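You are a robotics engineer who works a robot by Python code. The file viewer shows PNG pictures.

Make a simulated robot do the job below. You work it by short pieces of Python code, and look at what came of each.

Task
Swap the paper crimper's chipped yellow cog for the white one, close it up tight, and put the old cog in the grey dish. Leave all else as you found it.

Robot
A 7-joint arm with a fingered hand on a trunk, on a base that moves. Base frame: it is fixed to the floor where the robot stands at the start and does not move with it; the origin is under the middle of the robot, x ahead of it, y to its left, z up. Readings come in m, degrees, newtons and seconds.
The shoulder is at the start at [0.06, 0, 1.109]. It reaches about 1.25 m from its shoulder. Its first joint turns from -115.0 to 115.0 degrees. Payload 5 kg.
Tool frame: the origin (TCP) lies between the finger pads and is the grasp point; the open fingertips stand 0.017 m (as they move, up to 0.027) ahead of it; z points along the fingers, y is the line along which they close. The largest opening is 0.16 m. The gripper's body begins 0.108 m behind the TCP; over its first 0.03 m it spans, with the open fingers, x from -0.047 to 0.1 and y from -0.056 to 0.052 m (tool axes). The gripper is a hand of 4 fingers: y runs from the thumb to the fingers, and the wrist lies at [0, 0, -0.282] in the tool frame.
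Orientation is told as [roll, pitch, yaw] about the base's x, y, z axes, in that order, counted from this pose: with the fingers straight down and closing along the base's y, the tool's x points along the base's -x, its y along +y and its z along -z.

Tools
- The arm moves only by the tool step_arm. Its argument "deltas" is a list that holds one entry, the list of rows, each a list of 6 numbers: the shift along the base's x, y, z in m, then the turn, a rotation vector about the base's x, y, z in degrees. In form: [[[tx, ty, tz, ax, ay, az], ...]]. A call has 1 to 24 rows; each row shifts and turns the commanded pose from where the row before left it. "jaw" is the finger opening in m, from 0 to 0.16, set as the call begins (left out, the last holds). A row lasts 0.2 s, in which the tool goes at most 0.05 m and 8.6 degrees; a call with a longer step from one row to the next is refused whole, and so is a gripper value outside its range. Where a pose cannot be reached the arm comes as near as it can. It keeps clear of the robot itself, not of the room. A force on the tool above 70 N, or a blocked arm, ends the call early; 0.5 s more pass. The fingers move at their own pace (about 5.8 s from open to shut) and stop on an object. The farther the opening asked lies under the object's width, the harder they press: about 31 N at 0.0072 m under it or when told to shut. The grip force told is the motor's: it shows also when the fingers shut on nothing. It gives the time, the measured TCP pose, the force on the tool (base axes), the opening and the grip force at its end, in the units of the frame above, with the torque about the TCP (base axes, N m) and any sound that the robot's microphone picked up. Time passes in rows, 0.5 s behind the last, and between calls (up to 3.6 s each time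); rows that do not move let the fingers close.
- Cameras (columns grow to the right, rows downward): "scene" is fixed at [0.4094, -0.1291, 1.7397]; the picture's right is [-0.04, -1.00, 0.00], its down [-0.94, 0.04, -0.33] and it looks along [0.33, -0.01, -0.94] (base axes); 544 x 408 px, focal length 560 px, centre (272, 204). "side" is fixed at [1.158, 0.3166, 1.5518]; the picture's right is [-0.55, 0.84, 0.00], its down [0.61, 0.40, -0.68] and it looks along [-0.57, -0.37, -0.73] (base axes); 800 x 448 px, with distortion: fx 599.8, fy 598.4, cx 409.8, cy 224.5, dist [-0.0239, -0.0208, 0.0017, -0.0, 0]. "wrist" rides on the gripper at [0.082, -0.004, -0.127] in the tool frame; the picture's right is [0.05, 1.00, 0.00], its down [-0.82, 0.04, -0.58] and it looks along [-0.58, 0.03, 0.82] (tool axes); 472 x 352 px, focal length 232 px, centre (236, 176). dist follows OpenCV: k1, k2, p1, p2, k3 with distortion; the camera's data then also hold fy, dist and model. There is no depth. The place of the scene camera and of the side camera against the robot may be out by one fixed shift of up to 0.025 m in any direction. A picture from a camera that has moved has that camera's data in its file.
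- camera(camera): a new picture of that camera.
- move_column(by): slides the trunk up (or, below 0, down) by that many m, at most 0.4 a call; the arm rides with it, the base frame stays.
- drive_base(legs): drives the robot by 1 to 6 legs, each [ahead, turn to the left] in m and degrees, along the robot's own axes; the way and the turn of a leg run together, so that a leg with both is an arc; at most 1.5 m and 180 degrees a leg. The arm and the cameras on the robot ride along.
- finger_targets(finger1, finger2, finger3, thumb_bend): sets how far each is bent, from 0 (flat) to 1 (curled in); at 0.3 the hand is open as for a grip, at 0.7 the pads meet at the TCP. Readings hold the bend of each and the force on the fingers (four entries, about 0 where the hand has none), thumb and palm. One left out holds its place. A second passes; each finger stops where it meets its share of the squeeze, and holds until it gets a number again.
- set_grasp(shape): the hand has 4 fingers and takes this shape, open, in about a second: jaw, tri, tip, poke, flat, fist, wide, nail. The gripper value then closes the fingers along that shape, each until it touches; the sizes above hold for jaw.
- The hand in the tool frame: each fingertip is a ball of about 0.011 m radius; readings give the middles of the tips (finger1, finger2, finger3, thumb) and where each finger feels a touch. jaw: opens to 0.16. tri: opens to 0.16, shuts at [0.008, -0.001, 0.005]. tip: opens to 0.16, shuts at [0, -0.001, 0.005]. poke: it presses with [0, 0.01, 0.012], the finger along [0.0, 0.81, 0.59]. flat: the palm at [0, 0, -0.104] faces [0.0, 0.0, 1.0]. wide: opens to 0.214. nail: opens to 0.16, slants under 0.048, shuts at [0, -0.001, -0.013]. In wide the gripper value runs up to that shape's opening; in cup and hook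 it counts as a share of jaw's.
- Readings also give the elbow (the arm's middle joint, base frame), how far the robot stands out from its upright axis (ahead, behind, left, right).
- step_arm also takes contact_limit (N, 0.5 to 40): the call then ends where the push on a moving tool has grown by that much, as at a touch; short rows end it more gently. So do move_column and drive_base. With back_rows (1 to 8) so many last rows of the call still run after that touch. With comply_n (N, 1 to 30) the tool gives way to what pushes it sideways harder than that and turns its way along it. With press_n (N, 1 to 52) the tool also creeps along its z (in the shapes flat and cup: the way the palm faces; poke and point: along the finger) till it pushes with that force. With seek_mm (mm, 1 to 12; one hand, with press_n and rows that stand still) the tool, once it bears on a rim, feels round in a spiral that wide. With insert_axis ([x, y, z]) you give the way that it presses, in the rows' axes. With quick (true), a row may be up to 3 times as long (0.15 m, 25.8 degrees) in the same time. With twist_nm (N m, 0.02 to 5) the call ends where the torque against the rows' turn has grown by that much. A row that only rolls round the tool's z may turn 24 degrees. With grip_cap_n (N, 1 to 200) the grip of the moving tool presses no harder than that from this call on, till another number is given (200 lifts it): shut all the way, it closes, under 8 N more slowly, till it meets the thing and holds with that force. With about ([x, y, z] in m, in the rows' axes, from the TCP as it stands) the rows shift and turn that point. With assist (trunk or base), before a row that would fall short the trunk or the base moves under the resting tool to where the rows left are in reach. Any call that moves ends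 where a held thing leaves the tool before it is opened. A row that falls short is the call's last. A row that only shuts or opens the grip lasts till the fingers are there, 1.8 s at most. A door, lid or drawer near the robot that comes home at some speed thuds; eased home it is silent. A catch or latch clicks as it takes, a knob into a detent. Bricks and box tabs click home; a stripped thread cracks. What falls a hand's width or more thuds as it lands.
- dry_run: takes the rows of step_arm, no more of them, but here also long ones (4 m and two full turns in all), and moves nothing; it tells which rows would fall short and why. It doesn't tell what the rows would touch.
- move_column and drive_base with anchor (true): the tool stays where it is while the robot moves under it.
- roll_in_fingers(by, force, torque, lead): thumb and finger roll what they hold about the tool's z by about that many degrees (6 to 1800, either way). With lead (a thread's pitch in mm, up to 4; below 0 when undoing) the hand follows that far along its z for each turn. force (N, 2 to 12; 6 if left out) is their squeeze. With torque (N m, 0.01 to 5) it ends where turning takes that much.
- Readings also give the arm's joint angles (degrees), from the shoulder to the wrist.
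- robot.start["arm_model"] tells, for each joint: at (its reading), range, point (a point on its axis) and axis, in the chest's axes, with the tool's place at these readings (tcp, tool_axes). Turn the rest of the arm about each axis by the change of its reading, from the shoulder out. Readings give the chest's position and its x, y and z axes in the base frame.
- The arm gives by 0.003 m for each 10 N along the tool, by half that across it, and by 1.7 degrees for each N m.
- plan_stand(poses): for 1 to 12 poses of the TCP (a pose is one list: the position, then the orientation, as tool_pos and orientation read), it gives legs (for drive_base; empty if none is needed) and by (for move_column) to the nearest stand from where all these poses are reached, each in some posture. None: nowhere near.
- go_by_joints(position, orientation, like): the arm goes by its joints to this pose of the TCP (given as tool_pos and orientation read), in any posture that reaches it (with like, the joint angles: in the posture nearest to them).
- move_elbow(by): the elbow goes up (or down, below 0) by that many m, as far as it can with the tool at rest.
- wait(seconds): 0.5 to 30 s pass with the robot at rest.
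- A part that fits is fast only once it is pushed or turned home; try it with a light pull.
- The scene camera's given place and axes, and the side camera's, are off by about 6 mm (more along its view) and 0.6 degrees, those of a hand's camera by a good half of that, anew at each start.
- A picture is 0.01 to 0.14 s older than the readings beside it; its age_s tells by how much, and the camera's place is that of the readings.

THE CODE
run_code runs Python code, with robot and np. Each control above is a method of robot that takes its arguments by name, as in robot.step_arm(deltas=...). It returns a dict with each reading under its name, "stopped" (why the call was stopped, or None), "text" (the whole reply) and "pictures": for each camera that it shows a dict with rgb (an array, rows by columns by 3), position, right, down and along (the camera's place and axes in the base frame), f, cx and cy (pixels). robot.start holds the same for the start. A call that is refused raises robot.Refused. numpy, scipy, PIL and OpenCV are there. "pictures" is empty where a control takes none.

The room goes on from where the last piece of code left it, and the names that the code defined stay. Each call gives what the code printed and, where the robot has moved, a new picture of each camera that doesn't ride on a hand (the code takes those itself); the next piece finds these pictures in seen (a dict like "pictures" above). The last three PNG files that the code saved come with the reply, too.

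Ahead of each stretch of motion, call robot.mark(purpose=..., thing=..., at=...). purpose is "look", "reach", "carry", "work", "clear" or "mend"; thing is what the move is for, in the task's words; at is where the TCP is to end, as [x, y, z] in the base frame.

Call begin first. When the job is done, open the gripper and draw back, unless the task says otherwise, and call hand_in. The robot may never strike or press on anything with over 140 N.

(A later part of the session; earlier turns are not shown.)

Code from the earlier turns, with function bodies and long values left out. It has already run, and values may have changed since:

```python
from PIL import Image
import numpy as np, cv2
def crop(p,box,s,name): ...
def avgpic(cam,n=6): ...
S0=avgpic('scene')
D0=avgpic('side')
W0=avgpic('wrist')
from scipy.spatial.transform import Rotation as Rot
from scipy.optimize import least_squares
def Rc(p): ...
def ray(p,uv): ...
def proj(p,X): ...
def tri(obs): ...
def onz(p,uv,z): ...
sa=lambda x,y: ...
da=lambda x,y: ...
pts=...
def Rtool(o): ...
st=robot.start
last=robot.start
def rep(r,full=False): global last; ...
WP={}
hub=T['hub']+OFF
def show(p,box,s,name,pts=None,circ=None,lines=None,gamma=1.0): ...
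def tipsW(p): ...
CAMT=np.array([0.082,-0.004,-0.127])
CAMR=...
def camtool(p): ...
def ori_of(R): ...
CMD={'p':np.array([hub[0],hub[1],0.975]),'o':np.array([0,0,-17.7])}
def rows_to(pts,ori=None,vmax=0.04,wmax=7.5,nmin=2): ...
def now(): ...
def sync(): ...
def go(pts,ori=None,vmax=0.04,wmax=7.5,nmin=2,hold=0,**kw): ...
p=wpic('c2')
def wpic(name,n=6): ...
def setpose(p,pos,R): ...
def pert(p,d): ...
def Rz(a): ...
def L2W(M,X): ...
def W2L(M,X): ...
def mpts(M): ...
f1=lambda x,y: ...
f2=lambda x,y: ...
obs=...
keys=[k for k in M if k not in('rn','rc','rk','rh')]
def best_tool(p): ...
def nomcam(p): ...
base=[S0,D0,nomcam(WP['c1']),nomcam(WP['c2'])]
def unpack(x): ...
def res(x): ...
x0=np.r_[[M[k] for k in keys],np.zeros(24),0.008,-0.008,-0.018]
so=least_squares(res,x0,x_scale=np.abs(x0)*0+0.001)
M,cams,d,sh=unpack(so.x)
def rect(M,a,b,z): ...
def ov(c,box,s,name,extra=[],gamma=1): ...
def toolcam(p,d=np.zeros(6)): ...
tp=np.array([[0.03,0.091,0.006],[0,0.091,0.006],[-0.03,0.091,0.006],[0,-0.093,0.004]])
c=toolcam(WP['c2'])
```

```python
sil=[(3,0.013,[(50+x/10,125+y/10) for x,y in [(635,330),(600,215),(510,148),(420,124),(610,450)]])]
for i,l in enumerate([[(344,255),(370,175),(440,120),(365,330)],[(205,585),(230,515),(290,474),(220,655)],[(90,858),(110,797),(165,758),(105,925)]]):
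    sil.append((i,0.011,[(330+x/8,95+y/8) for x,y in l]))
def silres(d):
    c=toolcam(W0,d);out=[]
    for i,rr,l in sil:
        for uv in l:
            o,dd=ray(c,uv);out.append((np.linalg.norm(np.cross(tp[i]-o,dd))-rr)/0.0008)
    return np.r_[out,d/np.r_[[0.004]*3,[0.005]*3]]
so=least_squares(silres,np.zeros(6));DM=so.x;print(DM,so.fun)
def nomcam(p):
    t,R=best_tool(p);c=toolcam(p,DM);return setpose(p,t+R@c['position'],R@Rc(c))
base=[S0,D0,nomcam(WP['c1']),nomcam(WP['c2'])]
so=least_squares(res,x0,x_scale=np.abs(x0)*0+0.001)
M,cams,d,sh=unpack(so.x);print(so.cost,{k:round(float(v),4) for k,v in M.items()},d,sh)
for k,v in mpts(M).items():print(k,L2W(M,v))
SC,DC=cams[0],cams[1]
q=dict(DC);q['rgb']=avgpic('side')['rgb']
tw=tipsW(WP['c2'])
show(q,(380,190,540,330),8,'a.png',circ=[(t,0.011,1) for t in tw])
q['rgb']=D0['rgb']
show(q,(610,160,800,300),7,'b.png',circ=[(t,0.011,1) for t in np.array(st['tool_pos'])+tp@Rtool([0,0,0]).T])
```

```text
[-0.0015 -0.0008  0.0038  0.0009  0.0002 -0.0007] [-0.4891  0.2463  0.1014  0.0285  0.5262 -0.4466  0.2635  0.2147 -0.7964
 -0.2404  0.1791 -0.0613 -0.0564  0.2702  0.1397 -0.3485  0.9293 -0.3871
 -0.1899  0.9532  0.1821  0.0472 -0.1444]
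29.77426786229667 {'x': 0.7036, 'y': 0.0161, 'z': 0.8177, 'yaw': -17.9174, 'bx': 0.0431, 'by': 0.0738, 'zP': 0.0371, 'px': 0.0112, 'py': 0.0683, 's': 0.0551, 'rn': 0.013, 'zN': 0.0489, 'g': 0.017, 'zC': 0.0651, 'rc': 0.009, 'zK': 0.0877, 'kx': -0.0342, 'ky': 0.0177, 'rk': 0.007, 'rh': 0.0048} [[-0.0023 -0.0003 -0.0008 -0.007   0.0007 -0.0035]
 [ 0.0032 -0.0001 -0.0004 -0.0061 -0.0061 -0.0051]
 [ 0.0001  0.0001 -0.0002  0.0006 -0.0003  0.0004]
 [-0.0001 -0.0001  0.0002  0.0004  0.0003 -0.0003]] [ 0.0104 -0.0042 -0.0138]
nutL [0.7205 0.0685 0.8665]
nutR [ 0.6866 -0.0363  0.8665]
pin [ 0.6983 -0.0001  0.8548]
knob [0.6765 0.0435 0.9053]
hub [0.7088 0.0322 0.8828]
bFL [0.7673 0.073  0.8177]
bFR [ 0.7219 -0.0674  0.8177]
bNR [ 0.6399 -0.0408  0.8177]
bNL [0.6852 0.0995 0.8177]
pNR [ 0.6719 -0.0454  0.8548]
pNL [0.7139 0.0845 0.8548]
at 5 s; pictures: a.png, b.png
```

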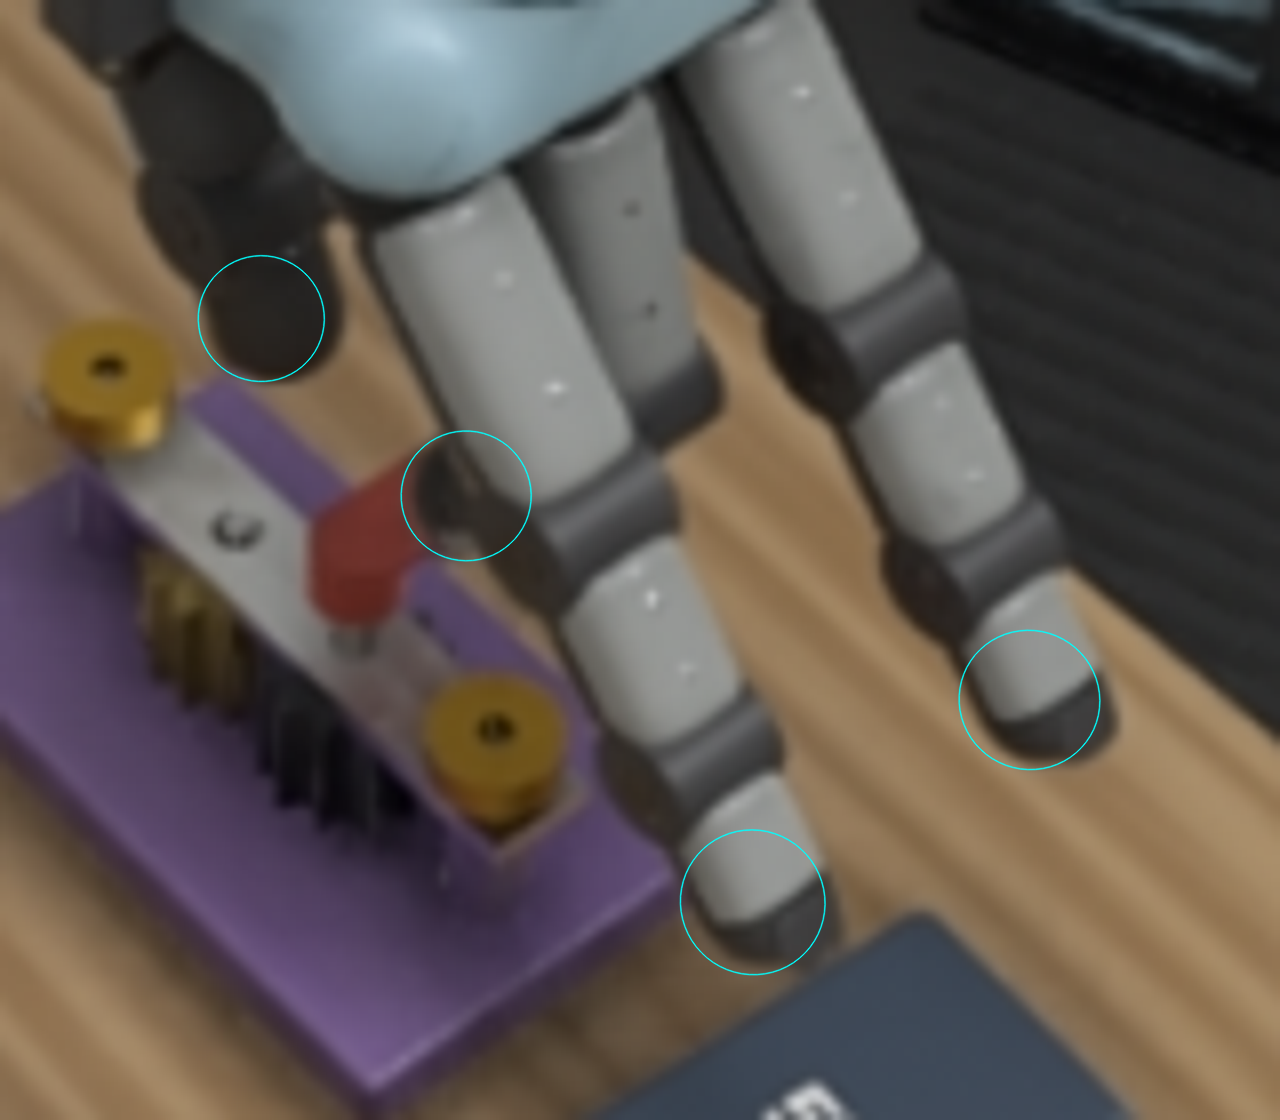

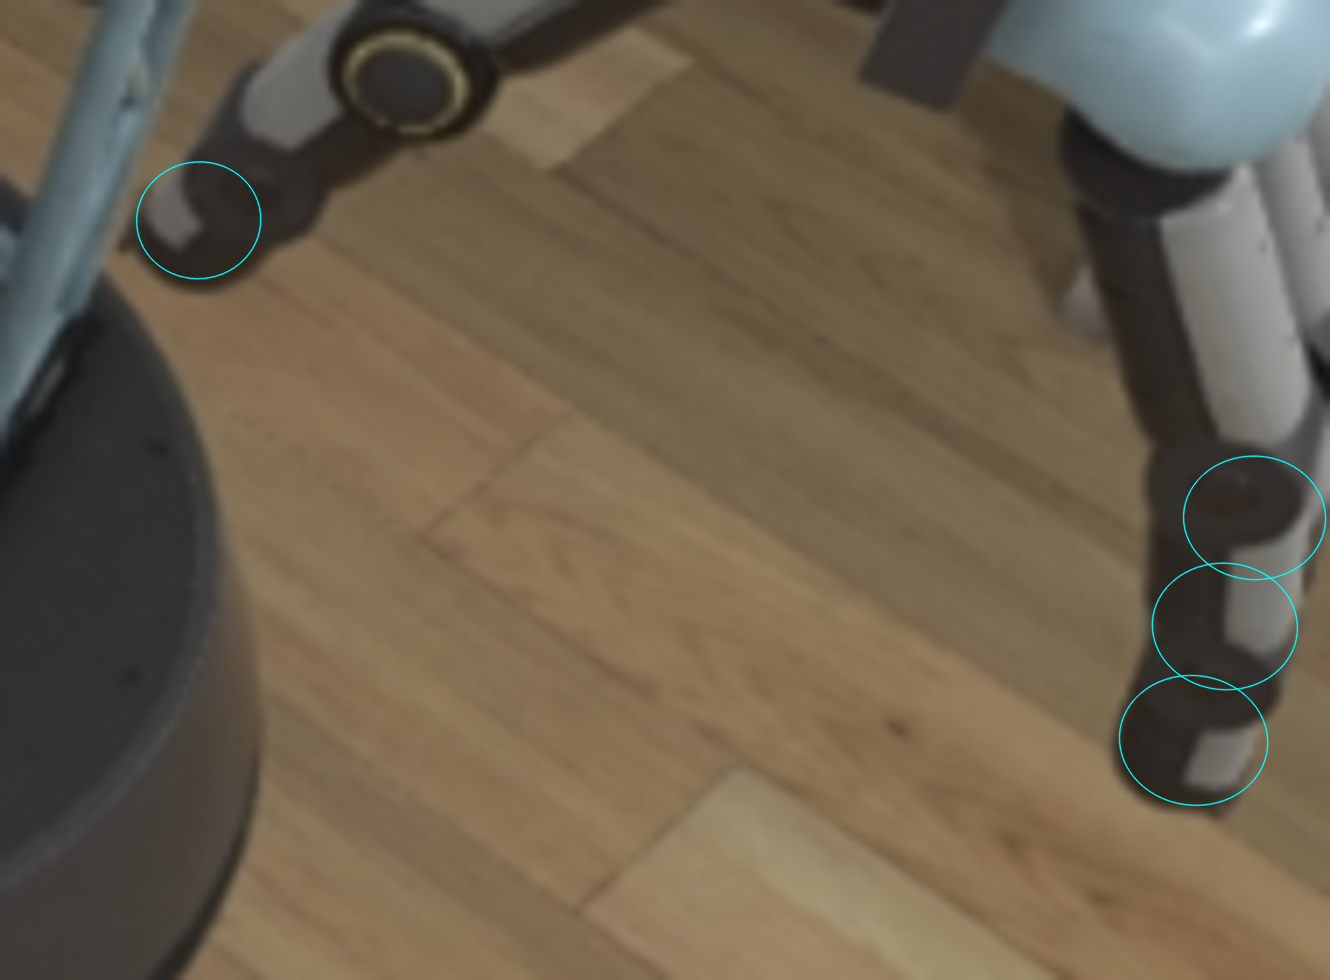

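```python
go([0.7085,0.0328,0.884],[0,0,-18.7],vmax=0.012,jaw=0.027,contact_limit=4,hold=1)
def wshow(name,box=(130,60,340,210),s=7,f='a.png',gamma=0.8,**k):
    p=wpic(name);show(nomcam(p),box,s,f,gamma=gamma,**k);return p
p=wpic('c3');ov(nomcam(p),(110,60,330,210),6.5,'a.png',gamma=0.8)
```

```text
time_s: 6.8 | tool_pos: [0.7069, 0.032, 0.8836] | orientation: [-0.3, -0.3, -18.5] | contact_force: [0.5, 0.1, -0.5] | ft_torque: [0.03, -0.01, 0.01] | gripper_width: 0.0268 | grip_force: 0.0 | finger forces: [0.1, 0.0, 0.1, 0.0, 0.0, 0.0] | fingertips: [[0.0307, 0.1202, -0.0113], [-0.0008, 0.0238, 0.0057], [-0.0298, 0.1196, -0.0111], [-0.0004, -0.0253, 0.0037]] | joints allow a turn about the tool's z of: [290.0, -150.0]
  cmd [0.7085 0.0328 0.884 ] [  0.    0.  -18.7] cam [0.7092 0.0331 0.8838] [ -0.18  -0.4  -18.52] stopped None
at 7 s; pictures: scene, side, a.png
```

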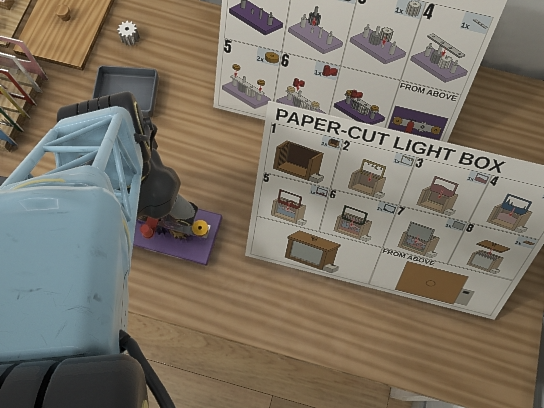

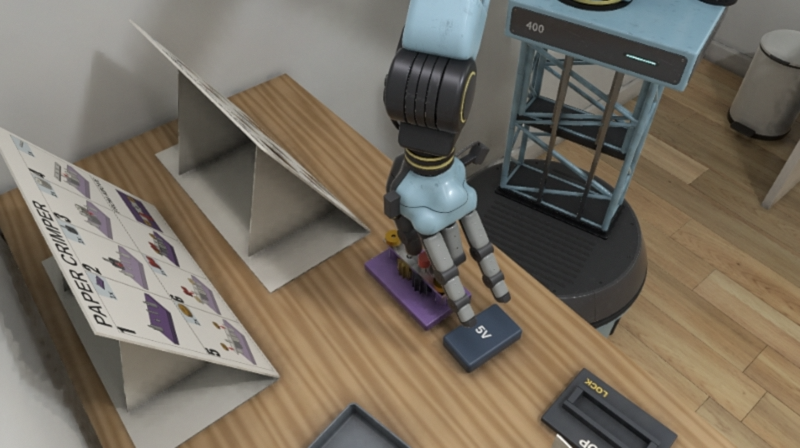

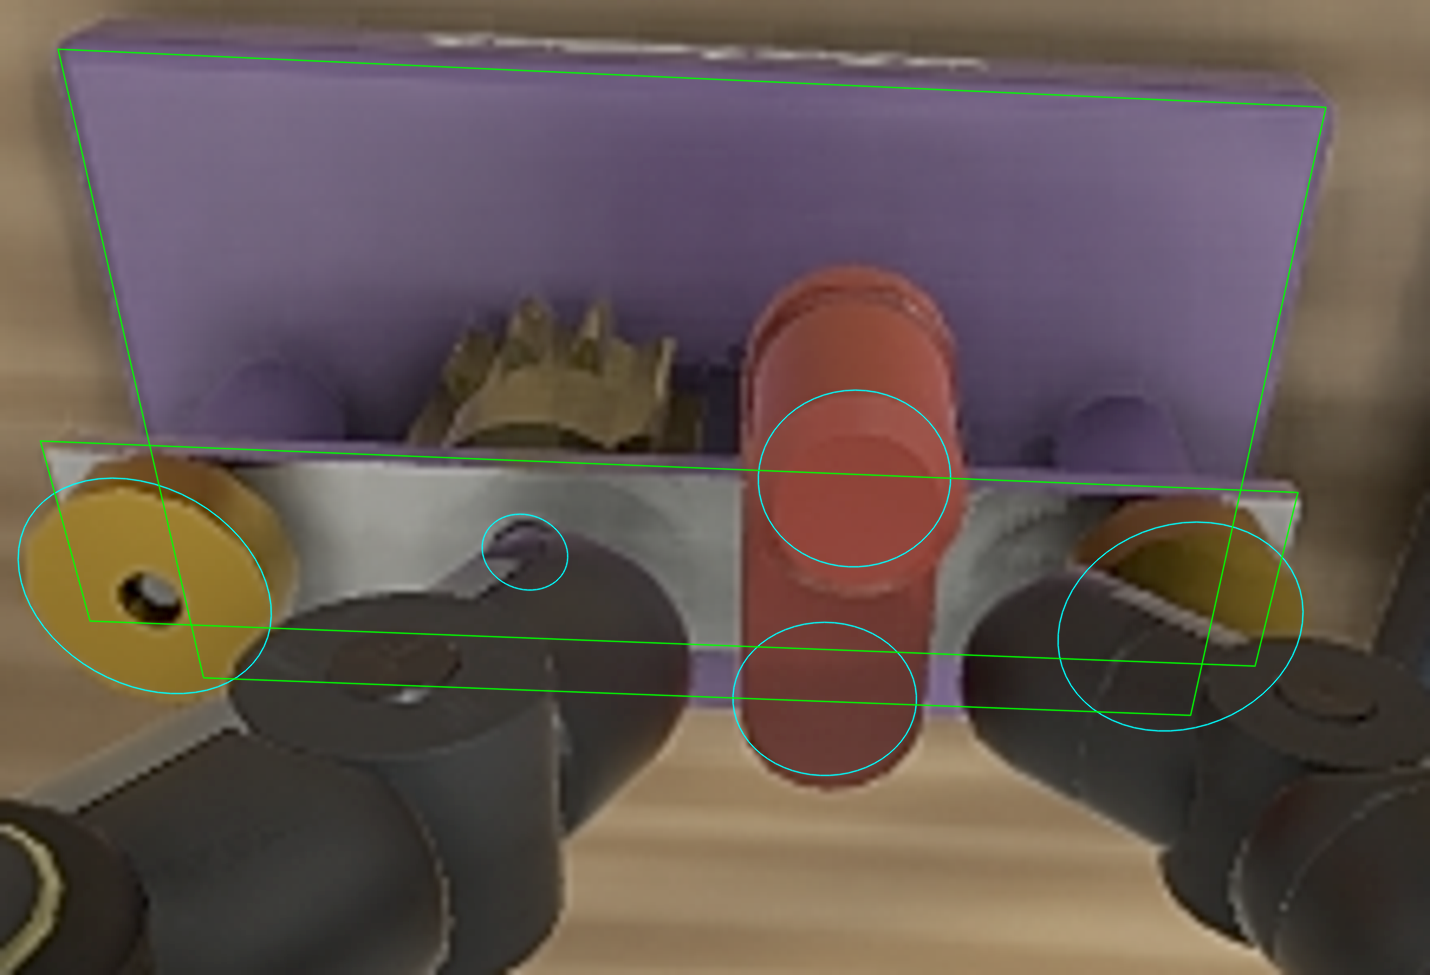

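```python
def grip(j,n=1,**kw): 
    r=rep(robot.step_arm(deltas=[[[0]*6]*n],jaw=j,**kw));return r
go(CMD['p']+[0.001,0.0002,-0.0008],jaw=0.0,grip_cap_n=16,hold=4)
p=wpic('c4');ov(nomcam(p),(110,60,330,210),6.5,'a.png',gamma=0.8)
CRANK_GRIP=(CMD['p'].copy(),CMD['o'].copy())
robot.mark(purpose='work',thing='red crank',at=list(CMD['p']+[0,0,0.03]))
go(CMD['p']+[0,0,0.006],vmax=0.002,contact_limit=20,hold=2)
p=wpic('c5');ov(nomcam(p),(110,60,330,210),6.5,'b.png',gamma=0.8)
```

```text
time_s: 8.9 | tool_pos: [0.7081, 0.0326, 0.8831] | orientation: [-0.3, -0.4, -18.5] | contact_force: [0.1, -1.2, 0.7] | mean force: [-0.07, 0.17, -0.21] | ft_torque: [0.03, 0.02, -0.04] | gripper_width: 0.0155 | grip_force: 15.9 | finger forces: [0.0, 13.9, 0.0, 0.0, 13.7, 0.0] | fingertips: [[0.0295, 0.108, -0.0018], [-0.0005, 0.0168, 0.0047], [-0.0298, 0.1083, -0.0027], [0.0005, -0.0174, 0.0048]] | touch: [-, [-0.0016, 0.0105, 0.0057], -, [-0.0006, -0.0077, 0.0032]] | joints allow a turn about the tool's z of: [290.0, -150.0]
  cmd [0.7095 0.033  0.8832] [  0.    0.  -18.7] cam [0.7093 0.0331 0.8844] [ -0.18  -0.32 -18.4 ] stopped None
time_s: 10.7 | tool_pos: [0.7095, 0.0332, 0.889] | orientation: [-0.3, -0.4, -18.5] | contact_force: [0.7, -0.3, 0.1] | mean force: [0.01, 0.35, -0.16] | ft_torque: [0.02, 0.02, 0.0] | gripper_width: 0.0145 | grip_force: 15.9 | finger forces: [0.0, 13.4, 0.0, 0.1, 13.5, 0.1] | fingertips: [[0.0295, 0.108, -0.0018], [-0.0004, 0.0172, 0.0066], [-0.0298, 0.1083, -0.0027], [0.0005, -0.0174, 0.0048]] | touch: [-, [-0.0004, 0.0091, 0.005], -, [-0.0006, -0.0088, 0.0036]] | joints allow a turn about the tool's z of: [290.0, -150.0] | heard: pop
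  cmd [0.7095 0.033  0.8892] [  0.    0.  -18.7] cam [0.709  0.0342 0.8908] [ -0.09  -0.31 -18.42] stopped None
at 11 s; pictures: scene, side, a.png, b.png
```

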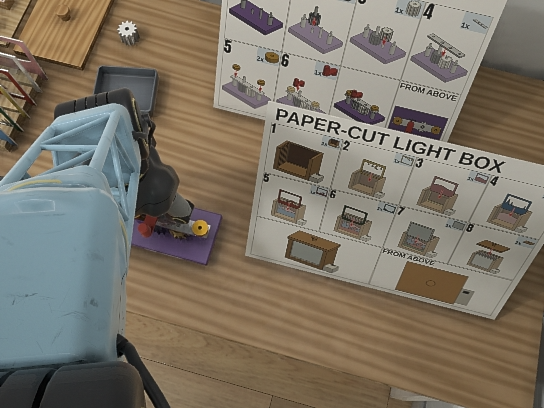

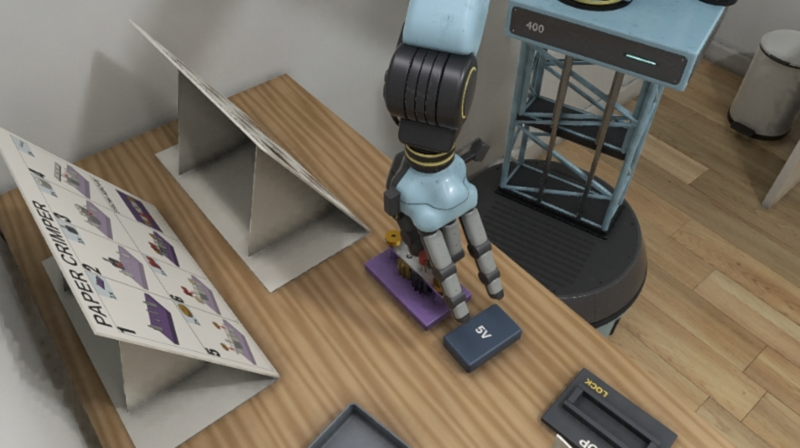

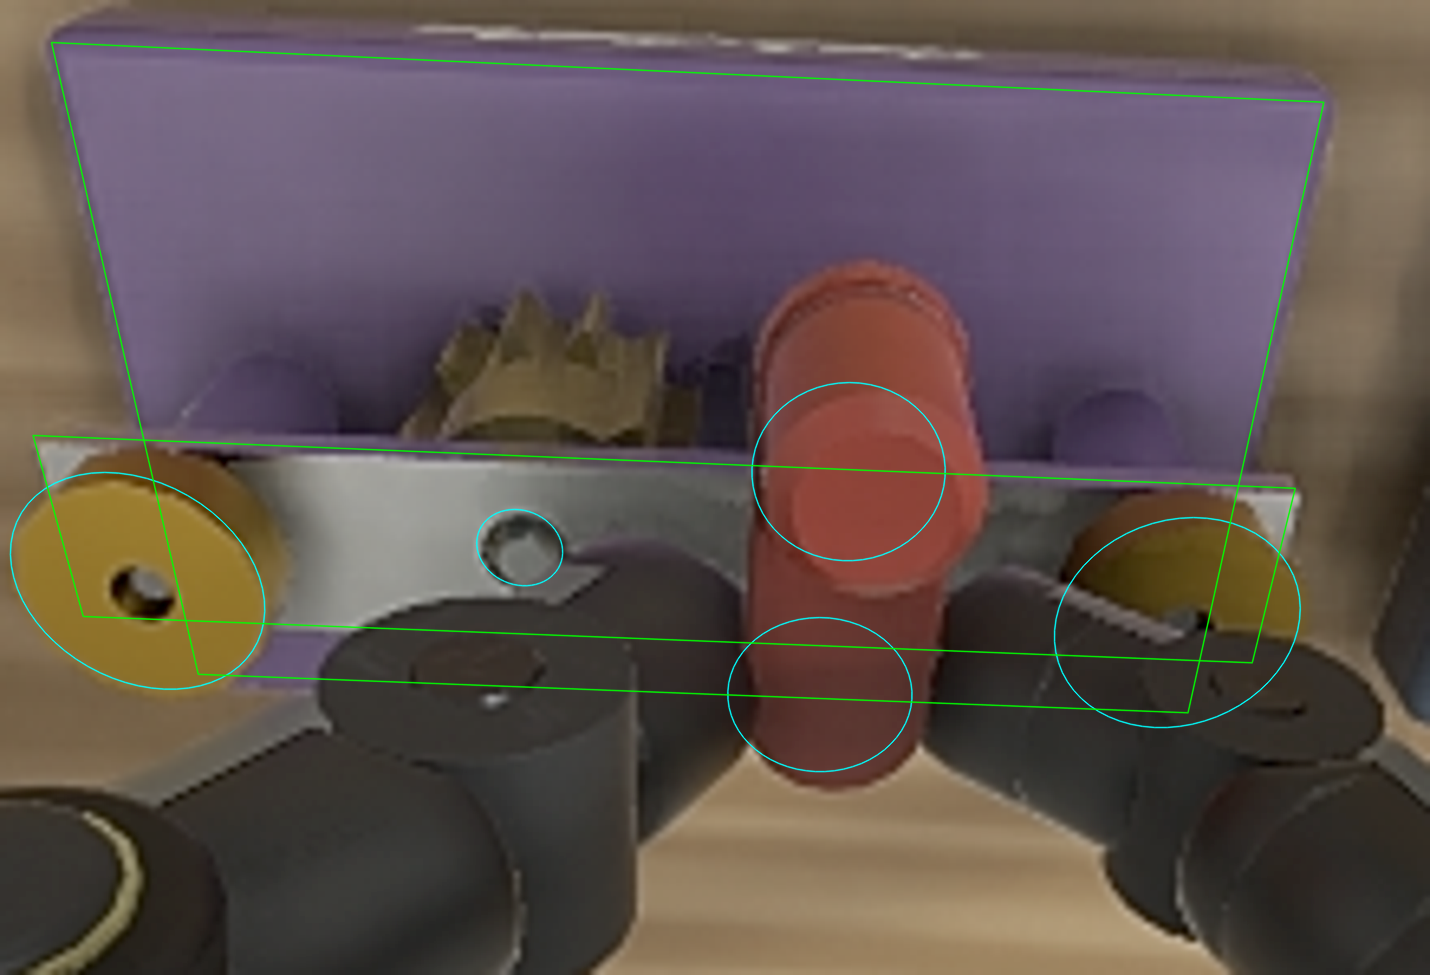

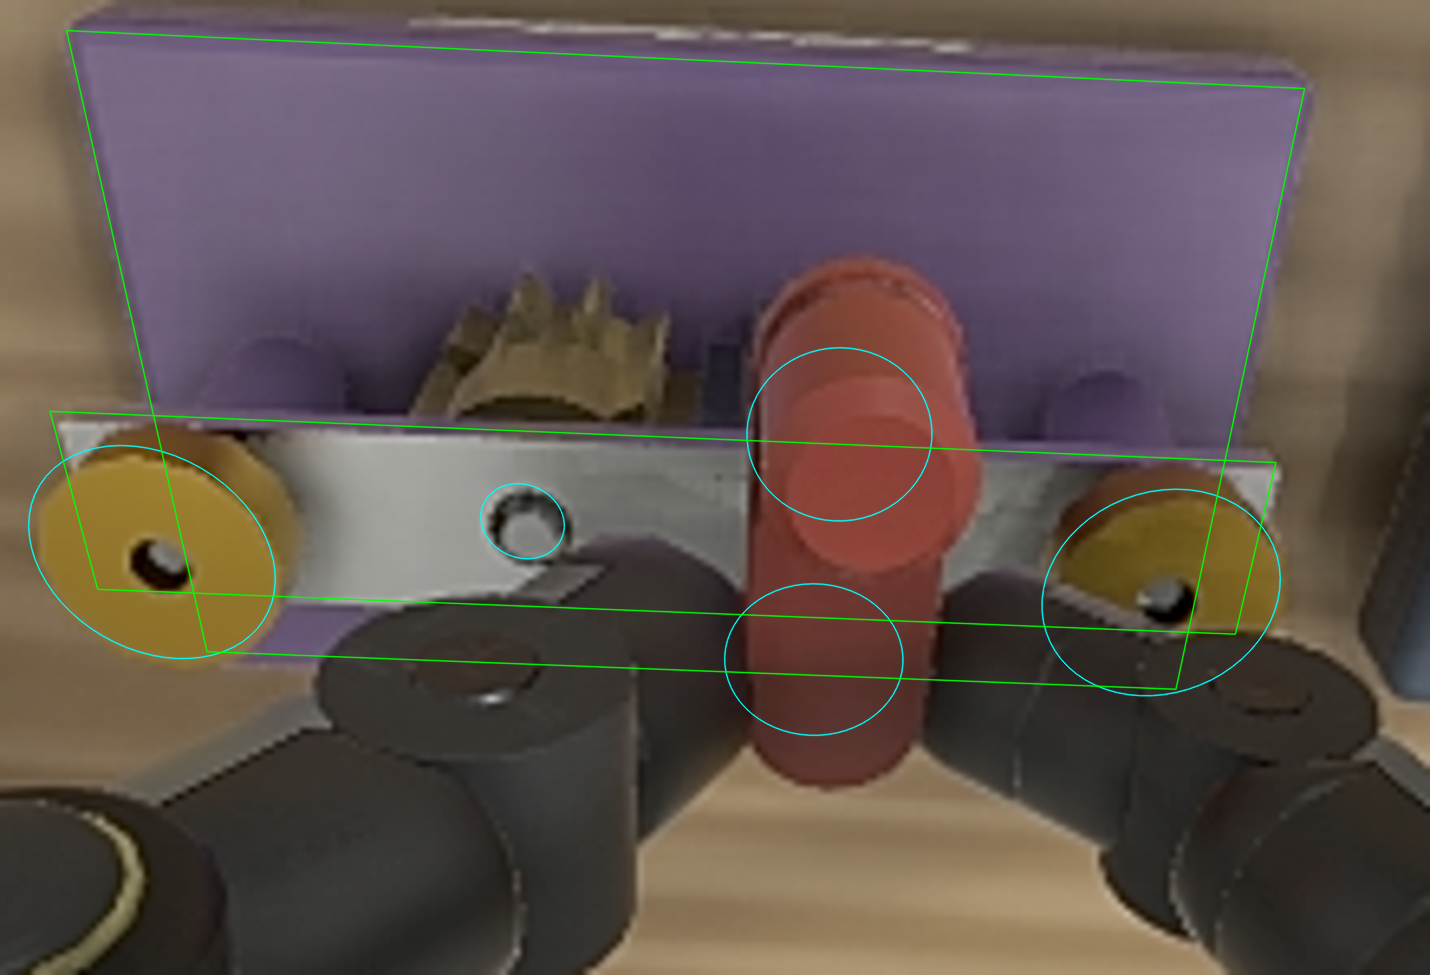

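```python
go(CMD['p']+[0,0,0.032],vmax=0.01)
p=wpic('c6');ov(nomcam(p),(110,40,330,200),6.5,'a.png',gamma=0.8)
ZT=M['z']-0.012
def topdown(c,z,x0,x1,y0,y1,res,name=None,grid=0.05,gamma=1,Mloc=None):
    xs=np.arange(x1,x0,-res);ys=np.arange(y1,y0,-res);X,Y=np.meshgrid(xs,ys,indexing='ij')
    Pw=np.c_[X.ravel(),Y.ravel(),np.full(X.size,z)]
    if Mloc is not None: Pw=L2W(Mloc,Pw)
    uv=proj(c,Pw).reshape(*X.shape,2).astype(np.float32)-0.5
    im=cv2.remap(c['rgb'],uv[...,0],uv[...,1],cv2.INTER_CUBIC)
    im=(255*(im/255.)**gamma).astype(np.uint8)
    if grid:
        o=im.copy()
        for gx in np.arange(np.ceil(x0/grid)*grid,x1,grid):
            r_=int(round((x1-gx)/res));cv2.line(o,(0,r_),(im.shape[1],r_),(0,255,255),1);cv2.putText(o,'%.3f'%gx,(2,r_-2),0,0.5,(0,255,0),2)
        for gy in np.arange(np.ceil(y0/grid)*grid,y1,grid):
            c_=int(round((y1-gy)/res));cv2.line(o,(c_,0),(c_,im.shape[0]),(0,255,255),1);cv2.putText(o,'%.3f'%gy,(c_+2,14),0,0.5,(0,255,0),2)
        im=cv2.addWeighted(im,0.55,o,0.45,0)
    if name: Image.fromarray(im).save(name)
    return im
topdown(SC,ZT,0.5,1.2,-0.25,0.42,0.0007,'b.png')
def fixed(cam,n=6):
    q=dict(SC if cam=='scene' else DC);q['rgb']=avgpic(cam,n)['rgb'];return q
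show(fixed('side'),(360,190,500,330),8,'c.png')
```

```text
time_s: 12.4 | tool_pos: [0.7086, 0.0326, 0.9217] | orientation: [-0.4, 0.1, -18.4] | contact_force: [0.5, 0.1, 0.0] | ft_torque: [0.01, 0.01, -0.02] | gripper_width: 0.0145 | grip_force: 15.7 | finger forces: [0.1, 13.5, 0.1, 0.0, 13.5, 0.1] | fingertips: [[0.0295, 0.108, -0.0018], [-0.0004, 0.0172, 0.0066], [-0.0298, 0.1083, -0.0027], [0.0005, -0.0174, 0.0048]] | touch: [-, [-0.0014, 0.0099, 0.0052], -, [-0.002, -0.0096, 0.0038]] | joints allow a turn about the tool's z of: [290.0, -150.0]
  cmd [0.7095 0.033  0.9212] [  0.    0.  -18.7] cam [0.709  0.0333 0.9227] [ -0.27   0.05 -18.44] stopped None
at 12 s; pictures: scene, side, a.png, b.png, c.png
```

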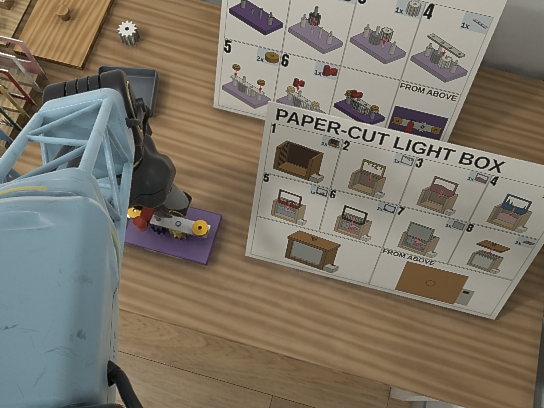

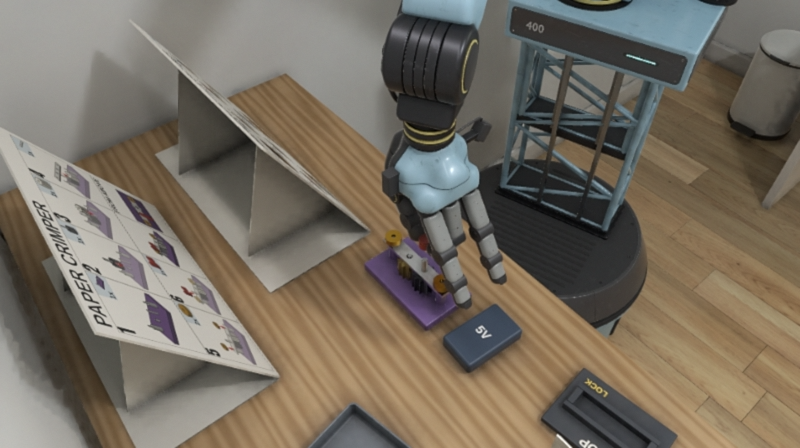

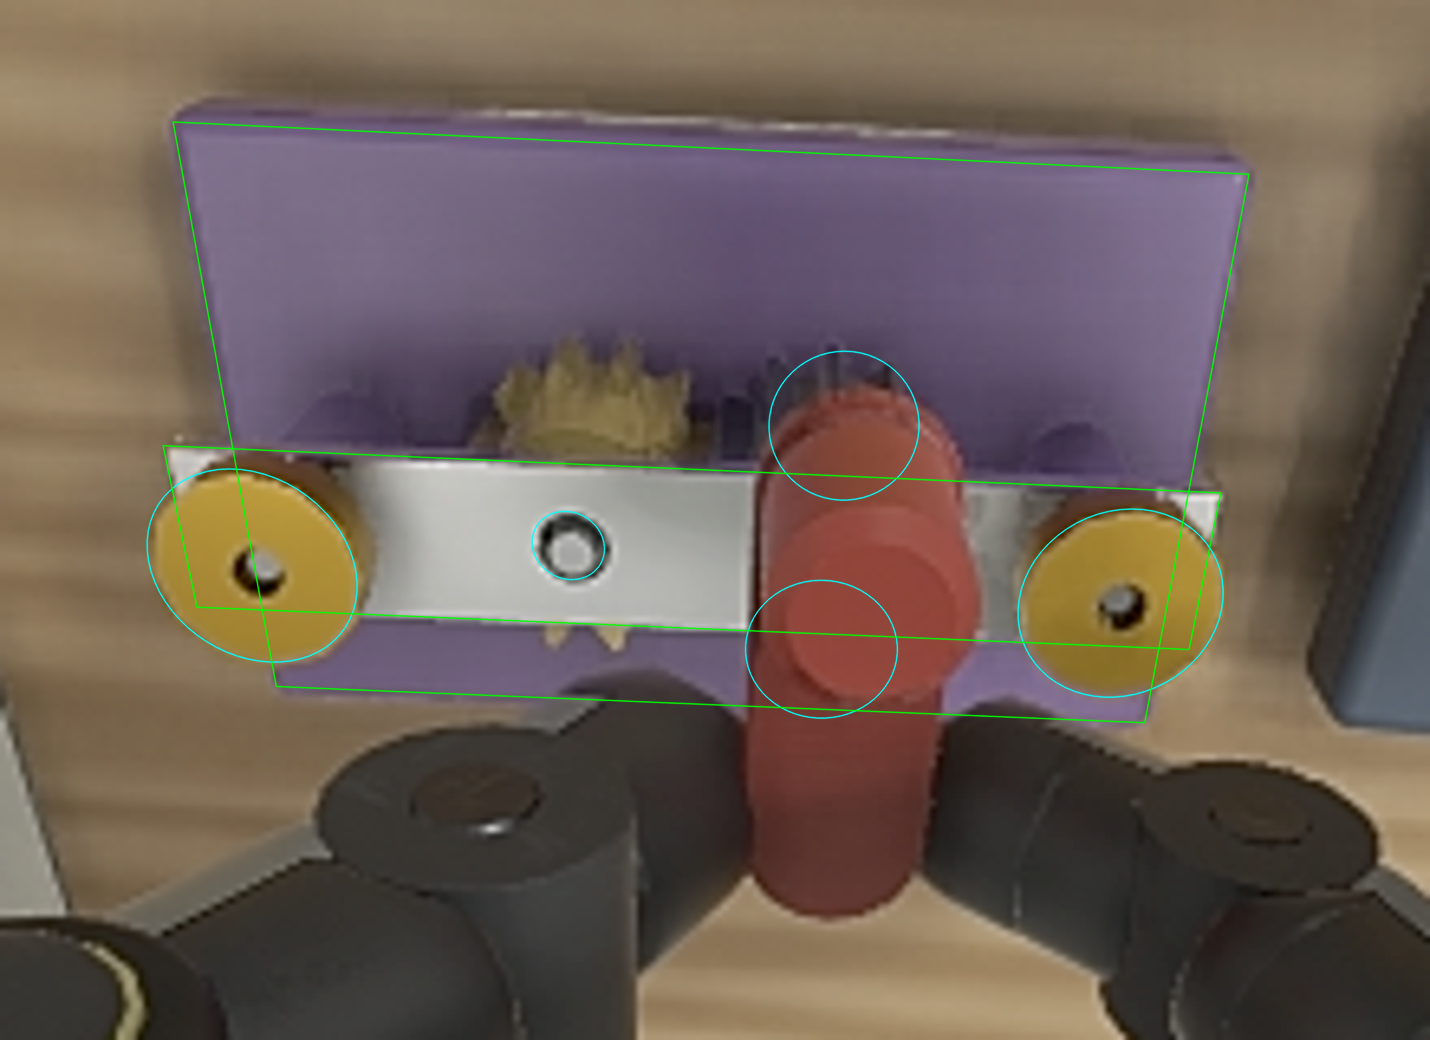

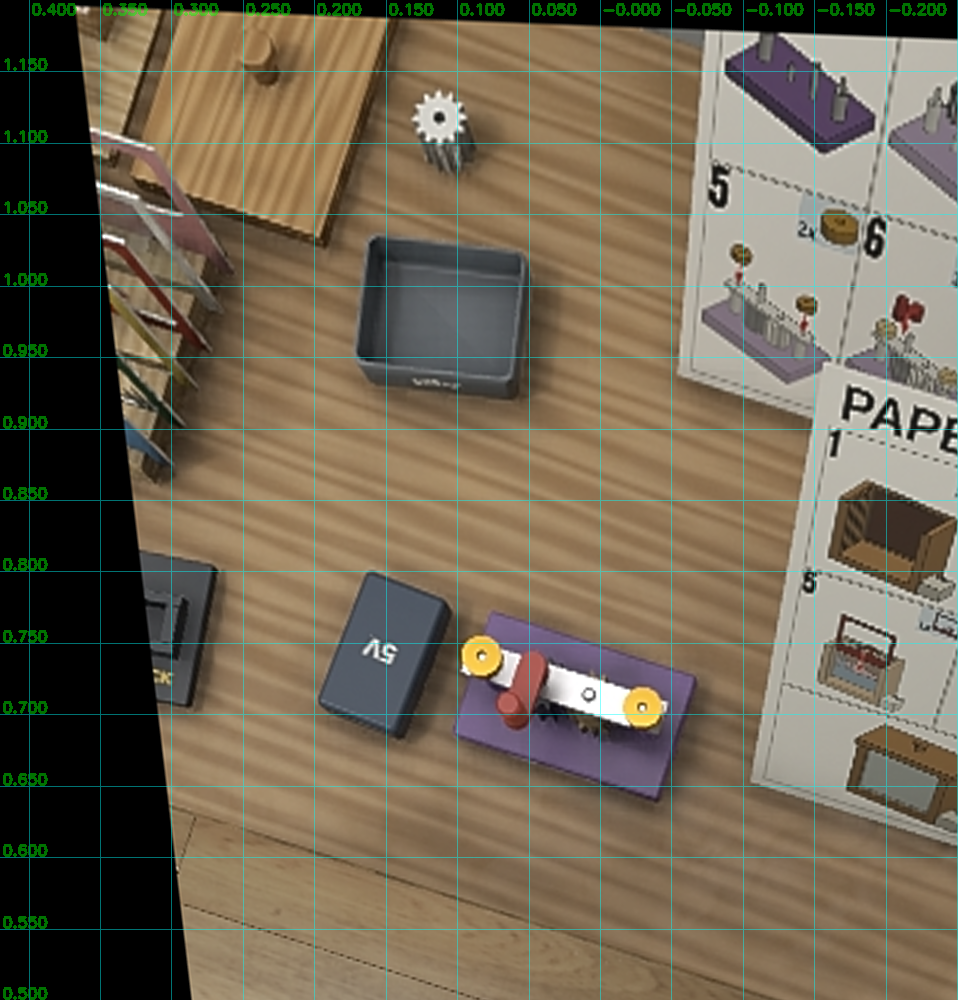

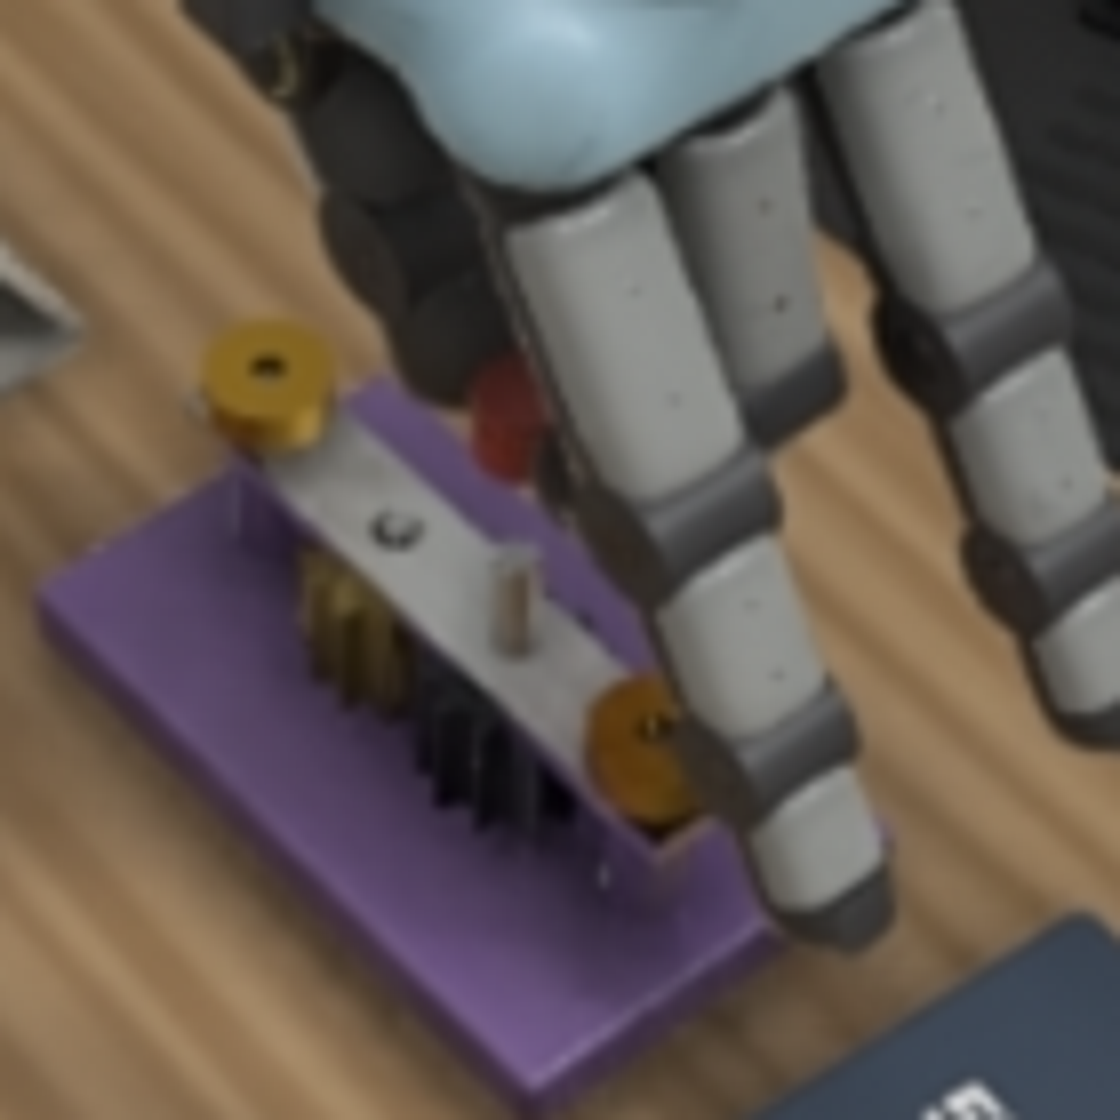

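```python
CR=np.array([0.863,0.117])
robot.mark(purpose='carry',thing='red crank',at=[CR[0],CR[1],ZT+0.018])
go([[CR[0]-0.02,CR[1]-0.01,0.92],[CR[0],CR[1],ZT+0.032]],[0,-11,-18.7],vmax=0.035)
go([CR[0],CR[1],ZT+0.012],vmax=0.002,contact_limit=2.5)
p=wpic('c7');show(p,(110,60,330,210),6.5,'a.png',gamma=0.8)
show(fixed('side'),(300,290,460,440),7,'c.png')
```

```text
time_s: 14.7 | tool_pos: [0.8604, 0.1172, 0.8371] | orientation: [0.1, -11.0, -18.9] | contact_force: [-0.6, 0.3, 0.4] | ft_torque: [-0.02, -0.02, 0.05] | gripper_width: 0.0145 | grip_force: 16.0 | finger forces: [0.1, 13.5, 0.0, 0.0, 13.5, 0.1] | fingertips: [[0.0302, 0.1082, -0.0011], [-0.0004, 0.0172, 0.0066], [-0.0302, 0.1088, -0.0019], [0.0005, -0.0174, 0.0048]] | touch: [-, [-0.0003, 0.0089, 0.0053], -, [-0.0019, -0.0097, 0.0038]] | joints allow a turn about the tool's z of: [270.0, -150.0]
  cmd [0.863  0.117  0.8377] [  0.  -11.  -18.7] cam [0.862  0.1174 0.8403] [  0.21 -11.04 -18.91] stopped None
time_s: 17.9 | tool_pos: [0.8629, 0.1165, 0.8205] | orientation: [0.0, -11.0, -18.9] | contact_force: [-0.1, -0.1, 1.3] | ft_torque: [-0.01, 0.0, 0.02] | gripper_width: 0.0137 | grip_force: 15.8 | finger forces: [0.1, 14.3, 0.1, 0.1, 15.3, 0.0] | fingertips: [[0.0305, 0.0984, 0.0031], [0.0009, 0.0181, 0.0062], [-0.0306, 0.0975, 0.0036], [-0.0007, -0.0172, 0.0033]] | touch: [-, [-0.0013, 0.0098, 0.0052], -, [-0.0003, -0.0077, 0.0055]] | joints allow a turn about the tool's z of: [270.0, -150.0] | stopped in row 13: the force on the tool changed by as much as was asked; the commanded pose now lies on the row's line, as far along as the tool got
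  cmd [0.863  0.117  0.8177] [  0.  -11.  -18.7] cam [0.8633 0.1185 0.8204] [  0.04 -11.17 -18.83] stopped stopped in row 13: the force on the tool changed by as much as was asked; the commanded pose now lies on the row's line, as far along as the tool got
at 18 s; pictures: scene, side, a.png, c.png
```

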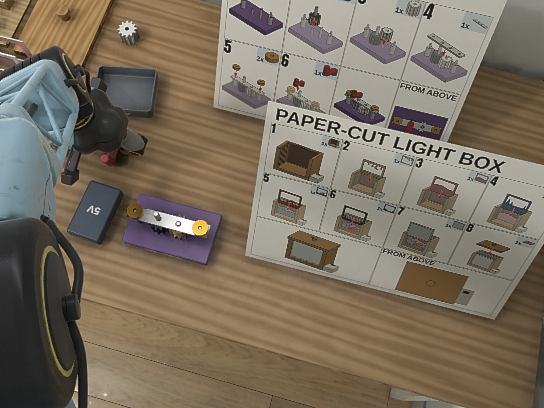

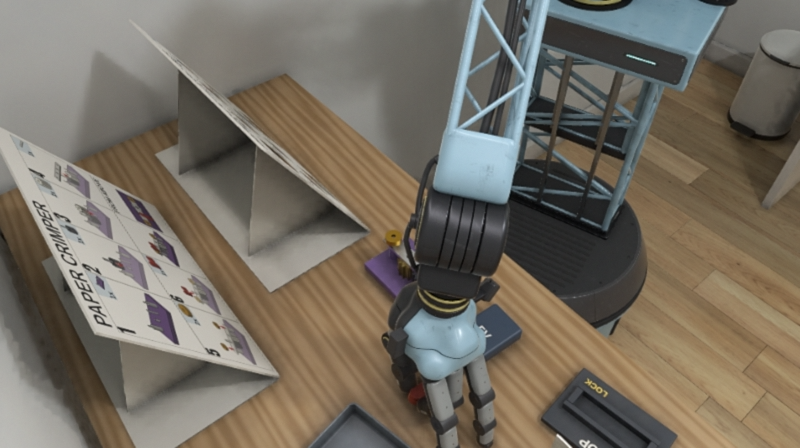

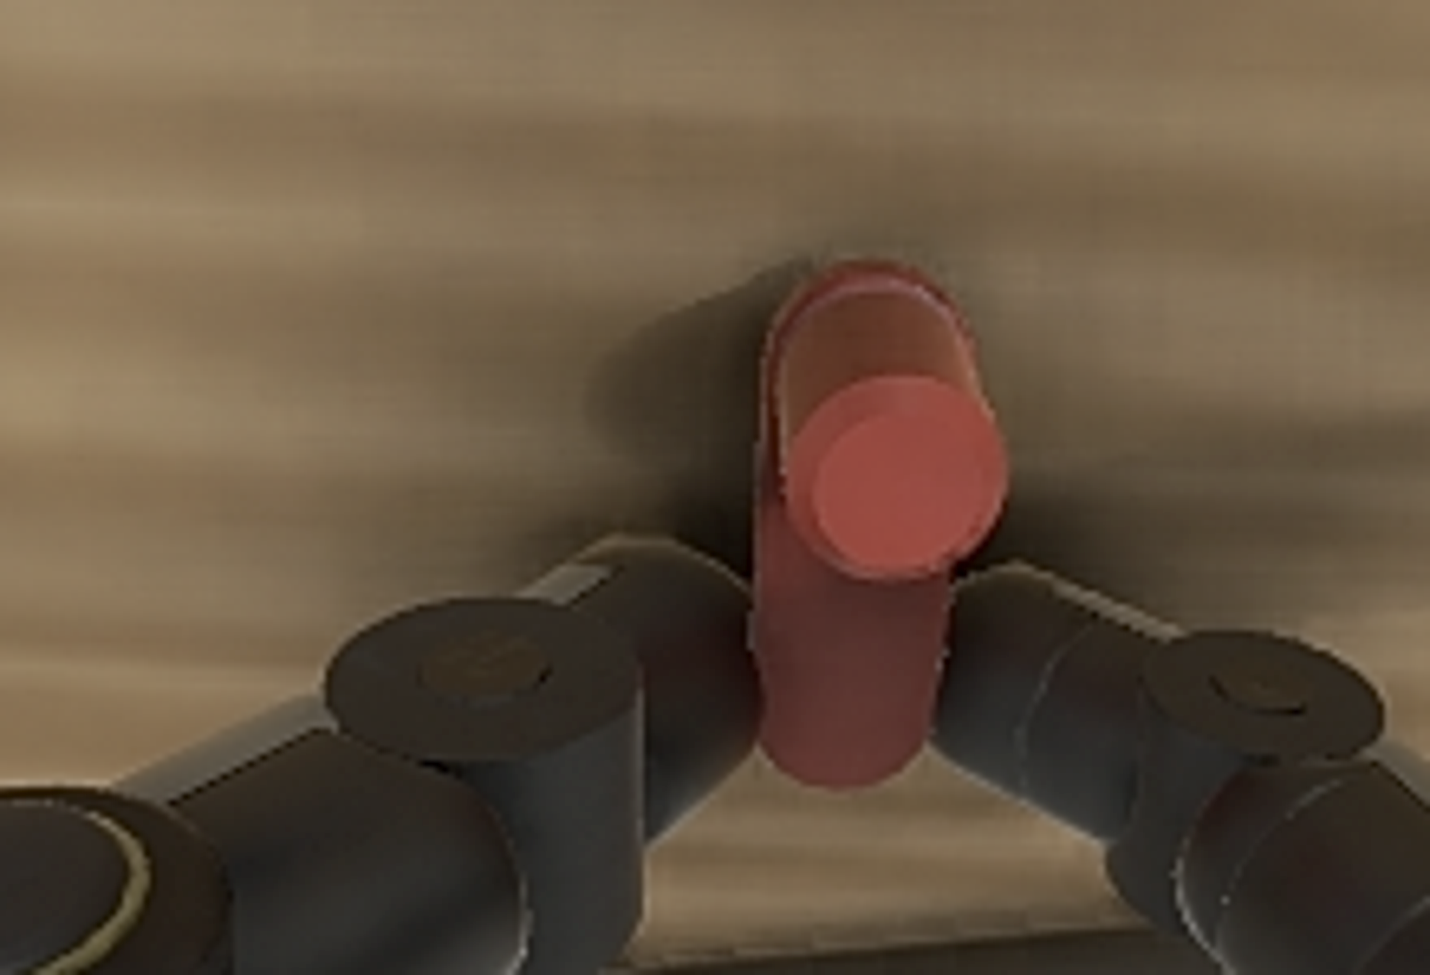

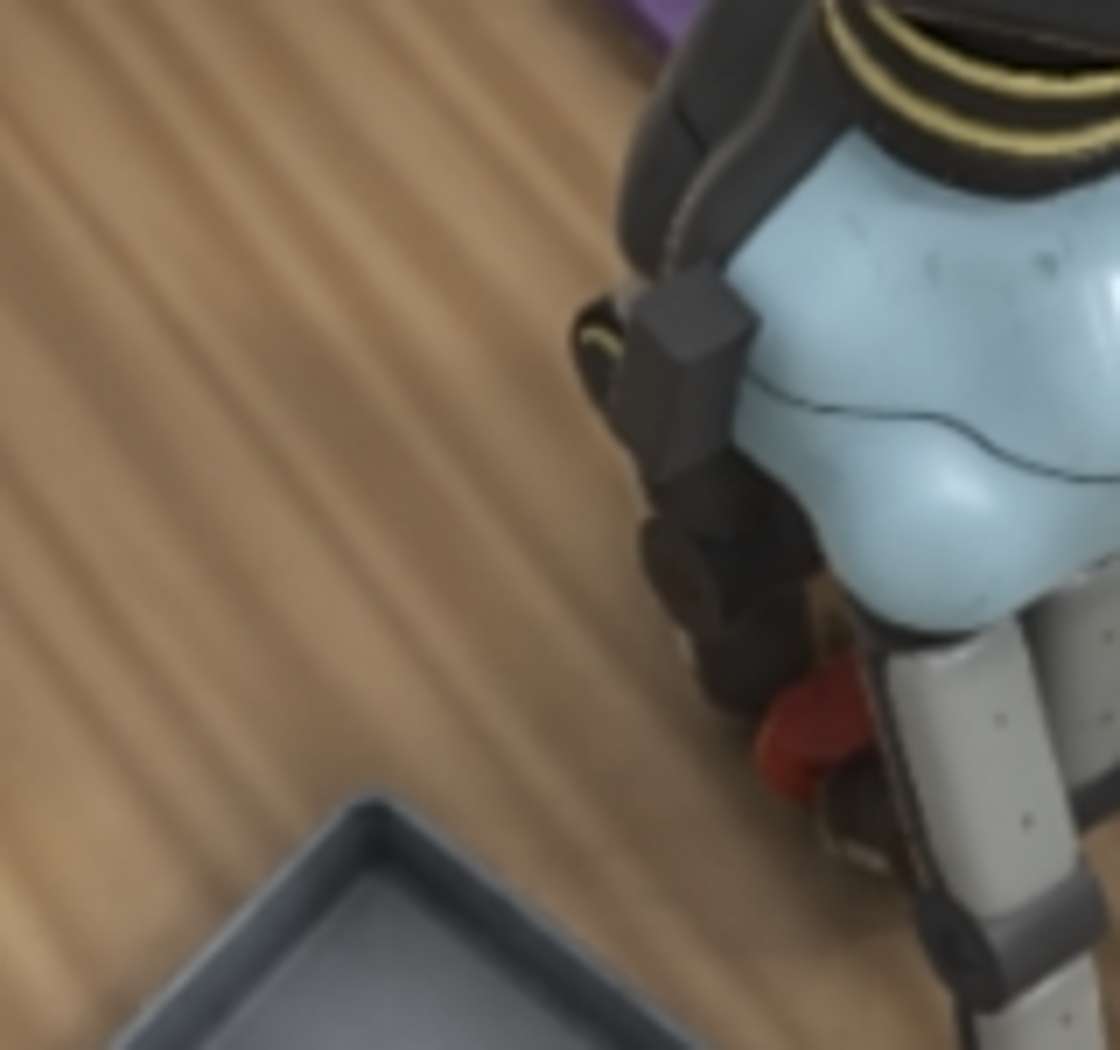

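```python
CMD['p']=np.array([0.863,0.117,0.8205]);CMD['o']=np.array([0,-11,-18.7]);ZT=0.804
def go(pts,ori=None,vmax=0.04,wmax=7.5,nmin=2,hold=0,pre=0,**kw):
    p0=CMD['p'].copy()
    rows=[[0]*6]*pre+rows_to(pts,ori,vmax,wmax,nmin)+[[0]*6]*hold
    r=rep(robot.step_arm(deltas=[rows],**kw))
    CMD['p']=np.atleast_2d(np.array(pts,float))[-1].copy()
    if ori is not None: CMD['o']=np.array(ori,float)
    t,o=now()
    if r['stopped']:
        m=(t-[0.0005,0.0008,0.0012]+np.array(r['tool_pos']))/2;d=CMD['p']-p0
        if np.linalg.norm(d)>1e-6: d/=np.linalg.norm(d);CMD['p']=p0+d*((m-p0)@d)
    print('  cmd',CMD['p'],CMD['o'],'cam',t,o.round(2))
    return r
robot.mark(purpose='clear',thing='red crank',at=[0.85,0.11,0.9])
go(CMD['p']+[0,0,0.001],jaw=0.036,hold=2)
p=wpic('c8');show(p,(110,60,330,210),6.5,'a.png',gamma=0.8)
```

```text
time_s: 20.2 | tool_pos: [0.8604, 0.1165, 0.8204] | orientation: [0.1, -11.0, -18.9] | contact_force: [-0.1, 0.5, 0.3] | mean force: [0.29, 0.02, 0.06] | ft_torque: [0.02, 0.02, 0.01] | gripper_width: 0.0347 | grip_force: 0.1 | finger forces: [0.0, 0.1, 0.1, 0.0, 0.3, 0.0] | fingertips: [[0.0298, 0.1236, -0.0152], [-0.0002, 0.0278, 0.0065], [-0.0302, 0.124, -0.0149], [-0.0003, -0.0301, 0.0039]] | joints allow a turn about the tool's z of: [270.0, -150.0]
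  cmd [0.863  0.117  0.8215] [  0.  -11.  -18.7] cam [0.8626 0.1198 0.8231] [  0.1  -11.12 -18.81]
at 22 s; pictures: scene, side, a.png
```

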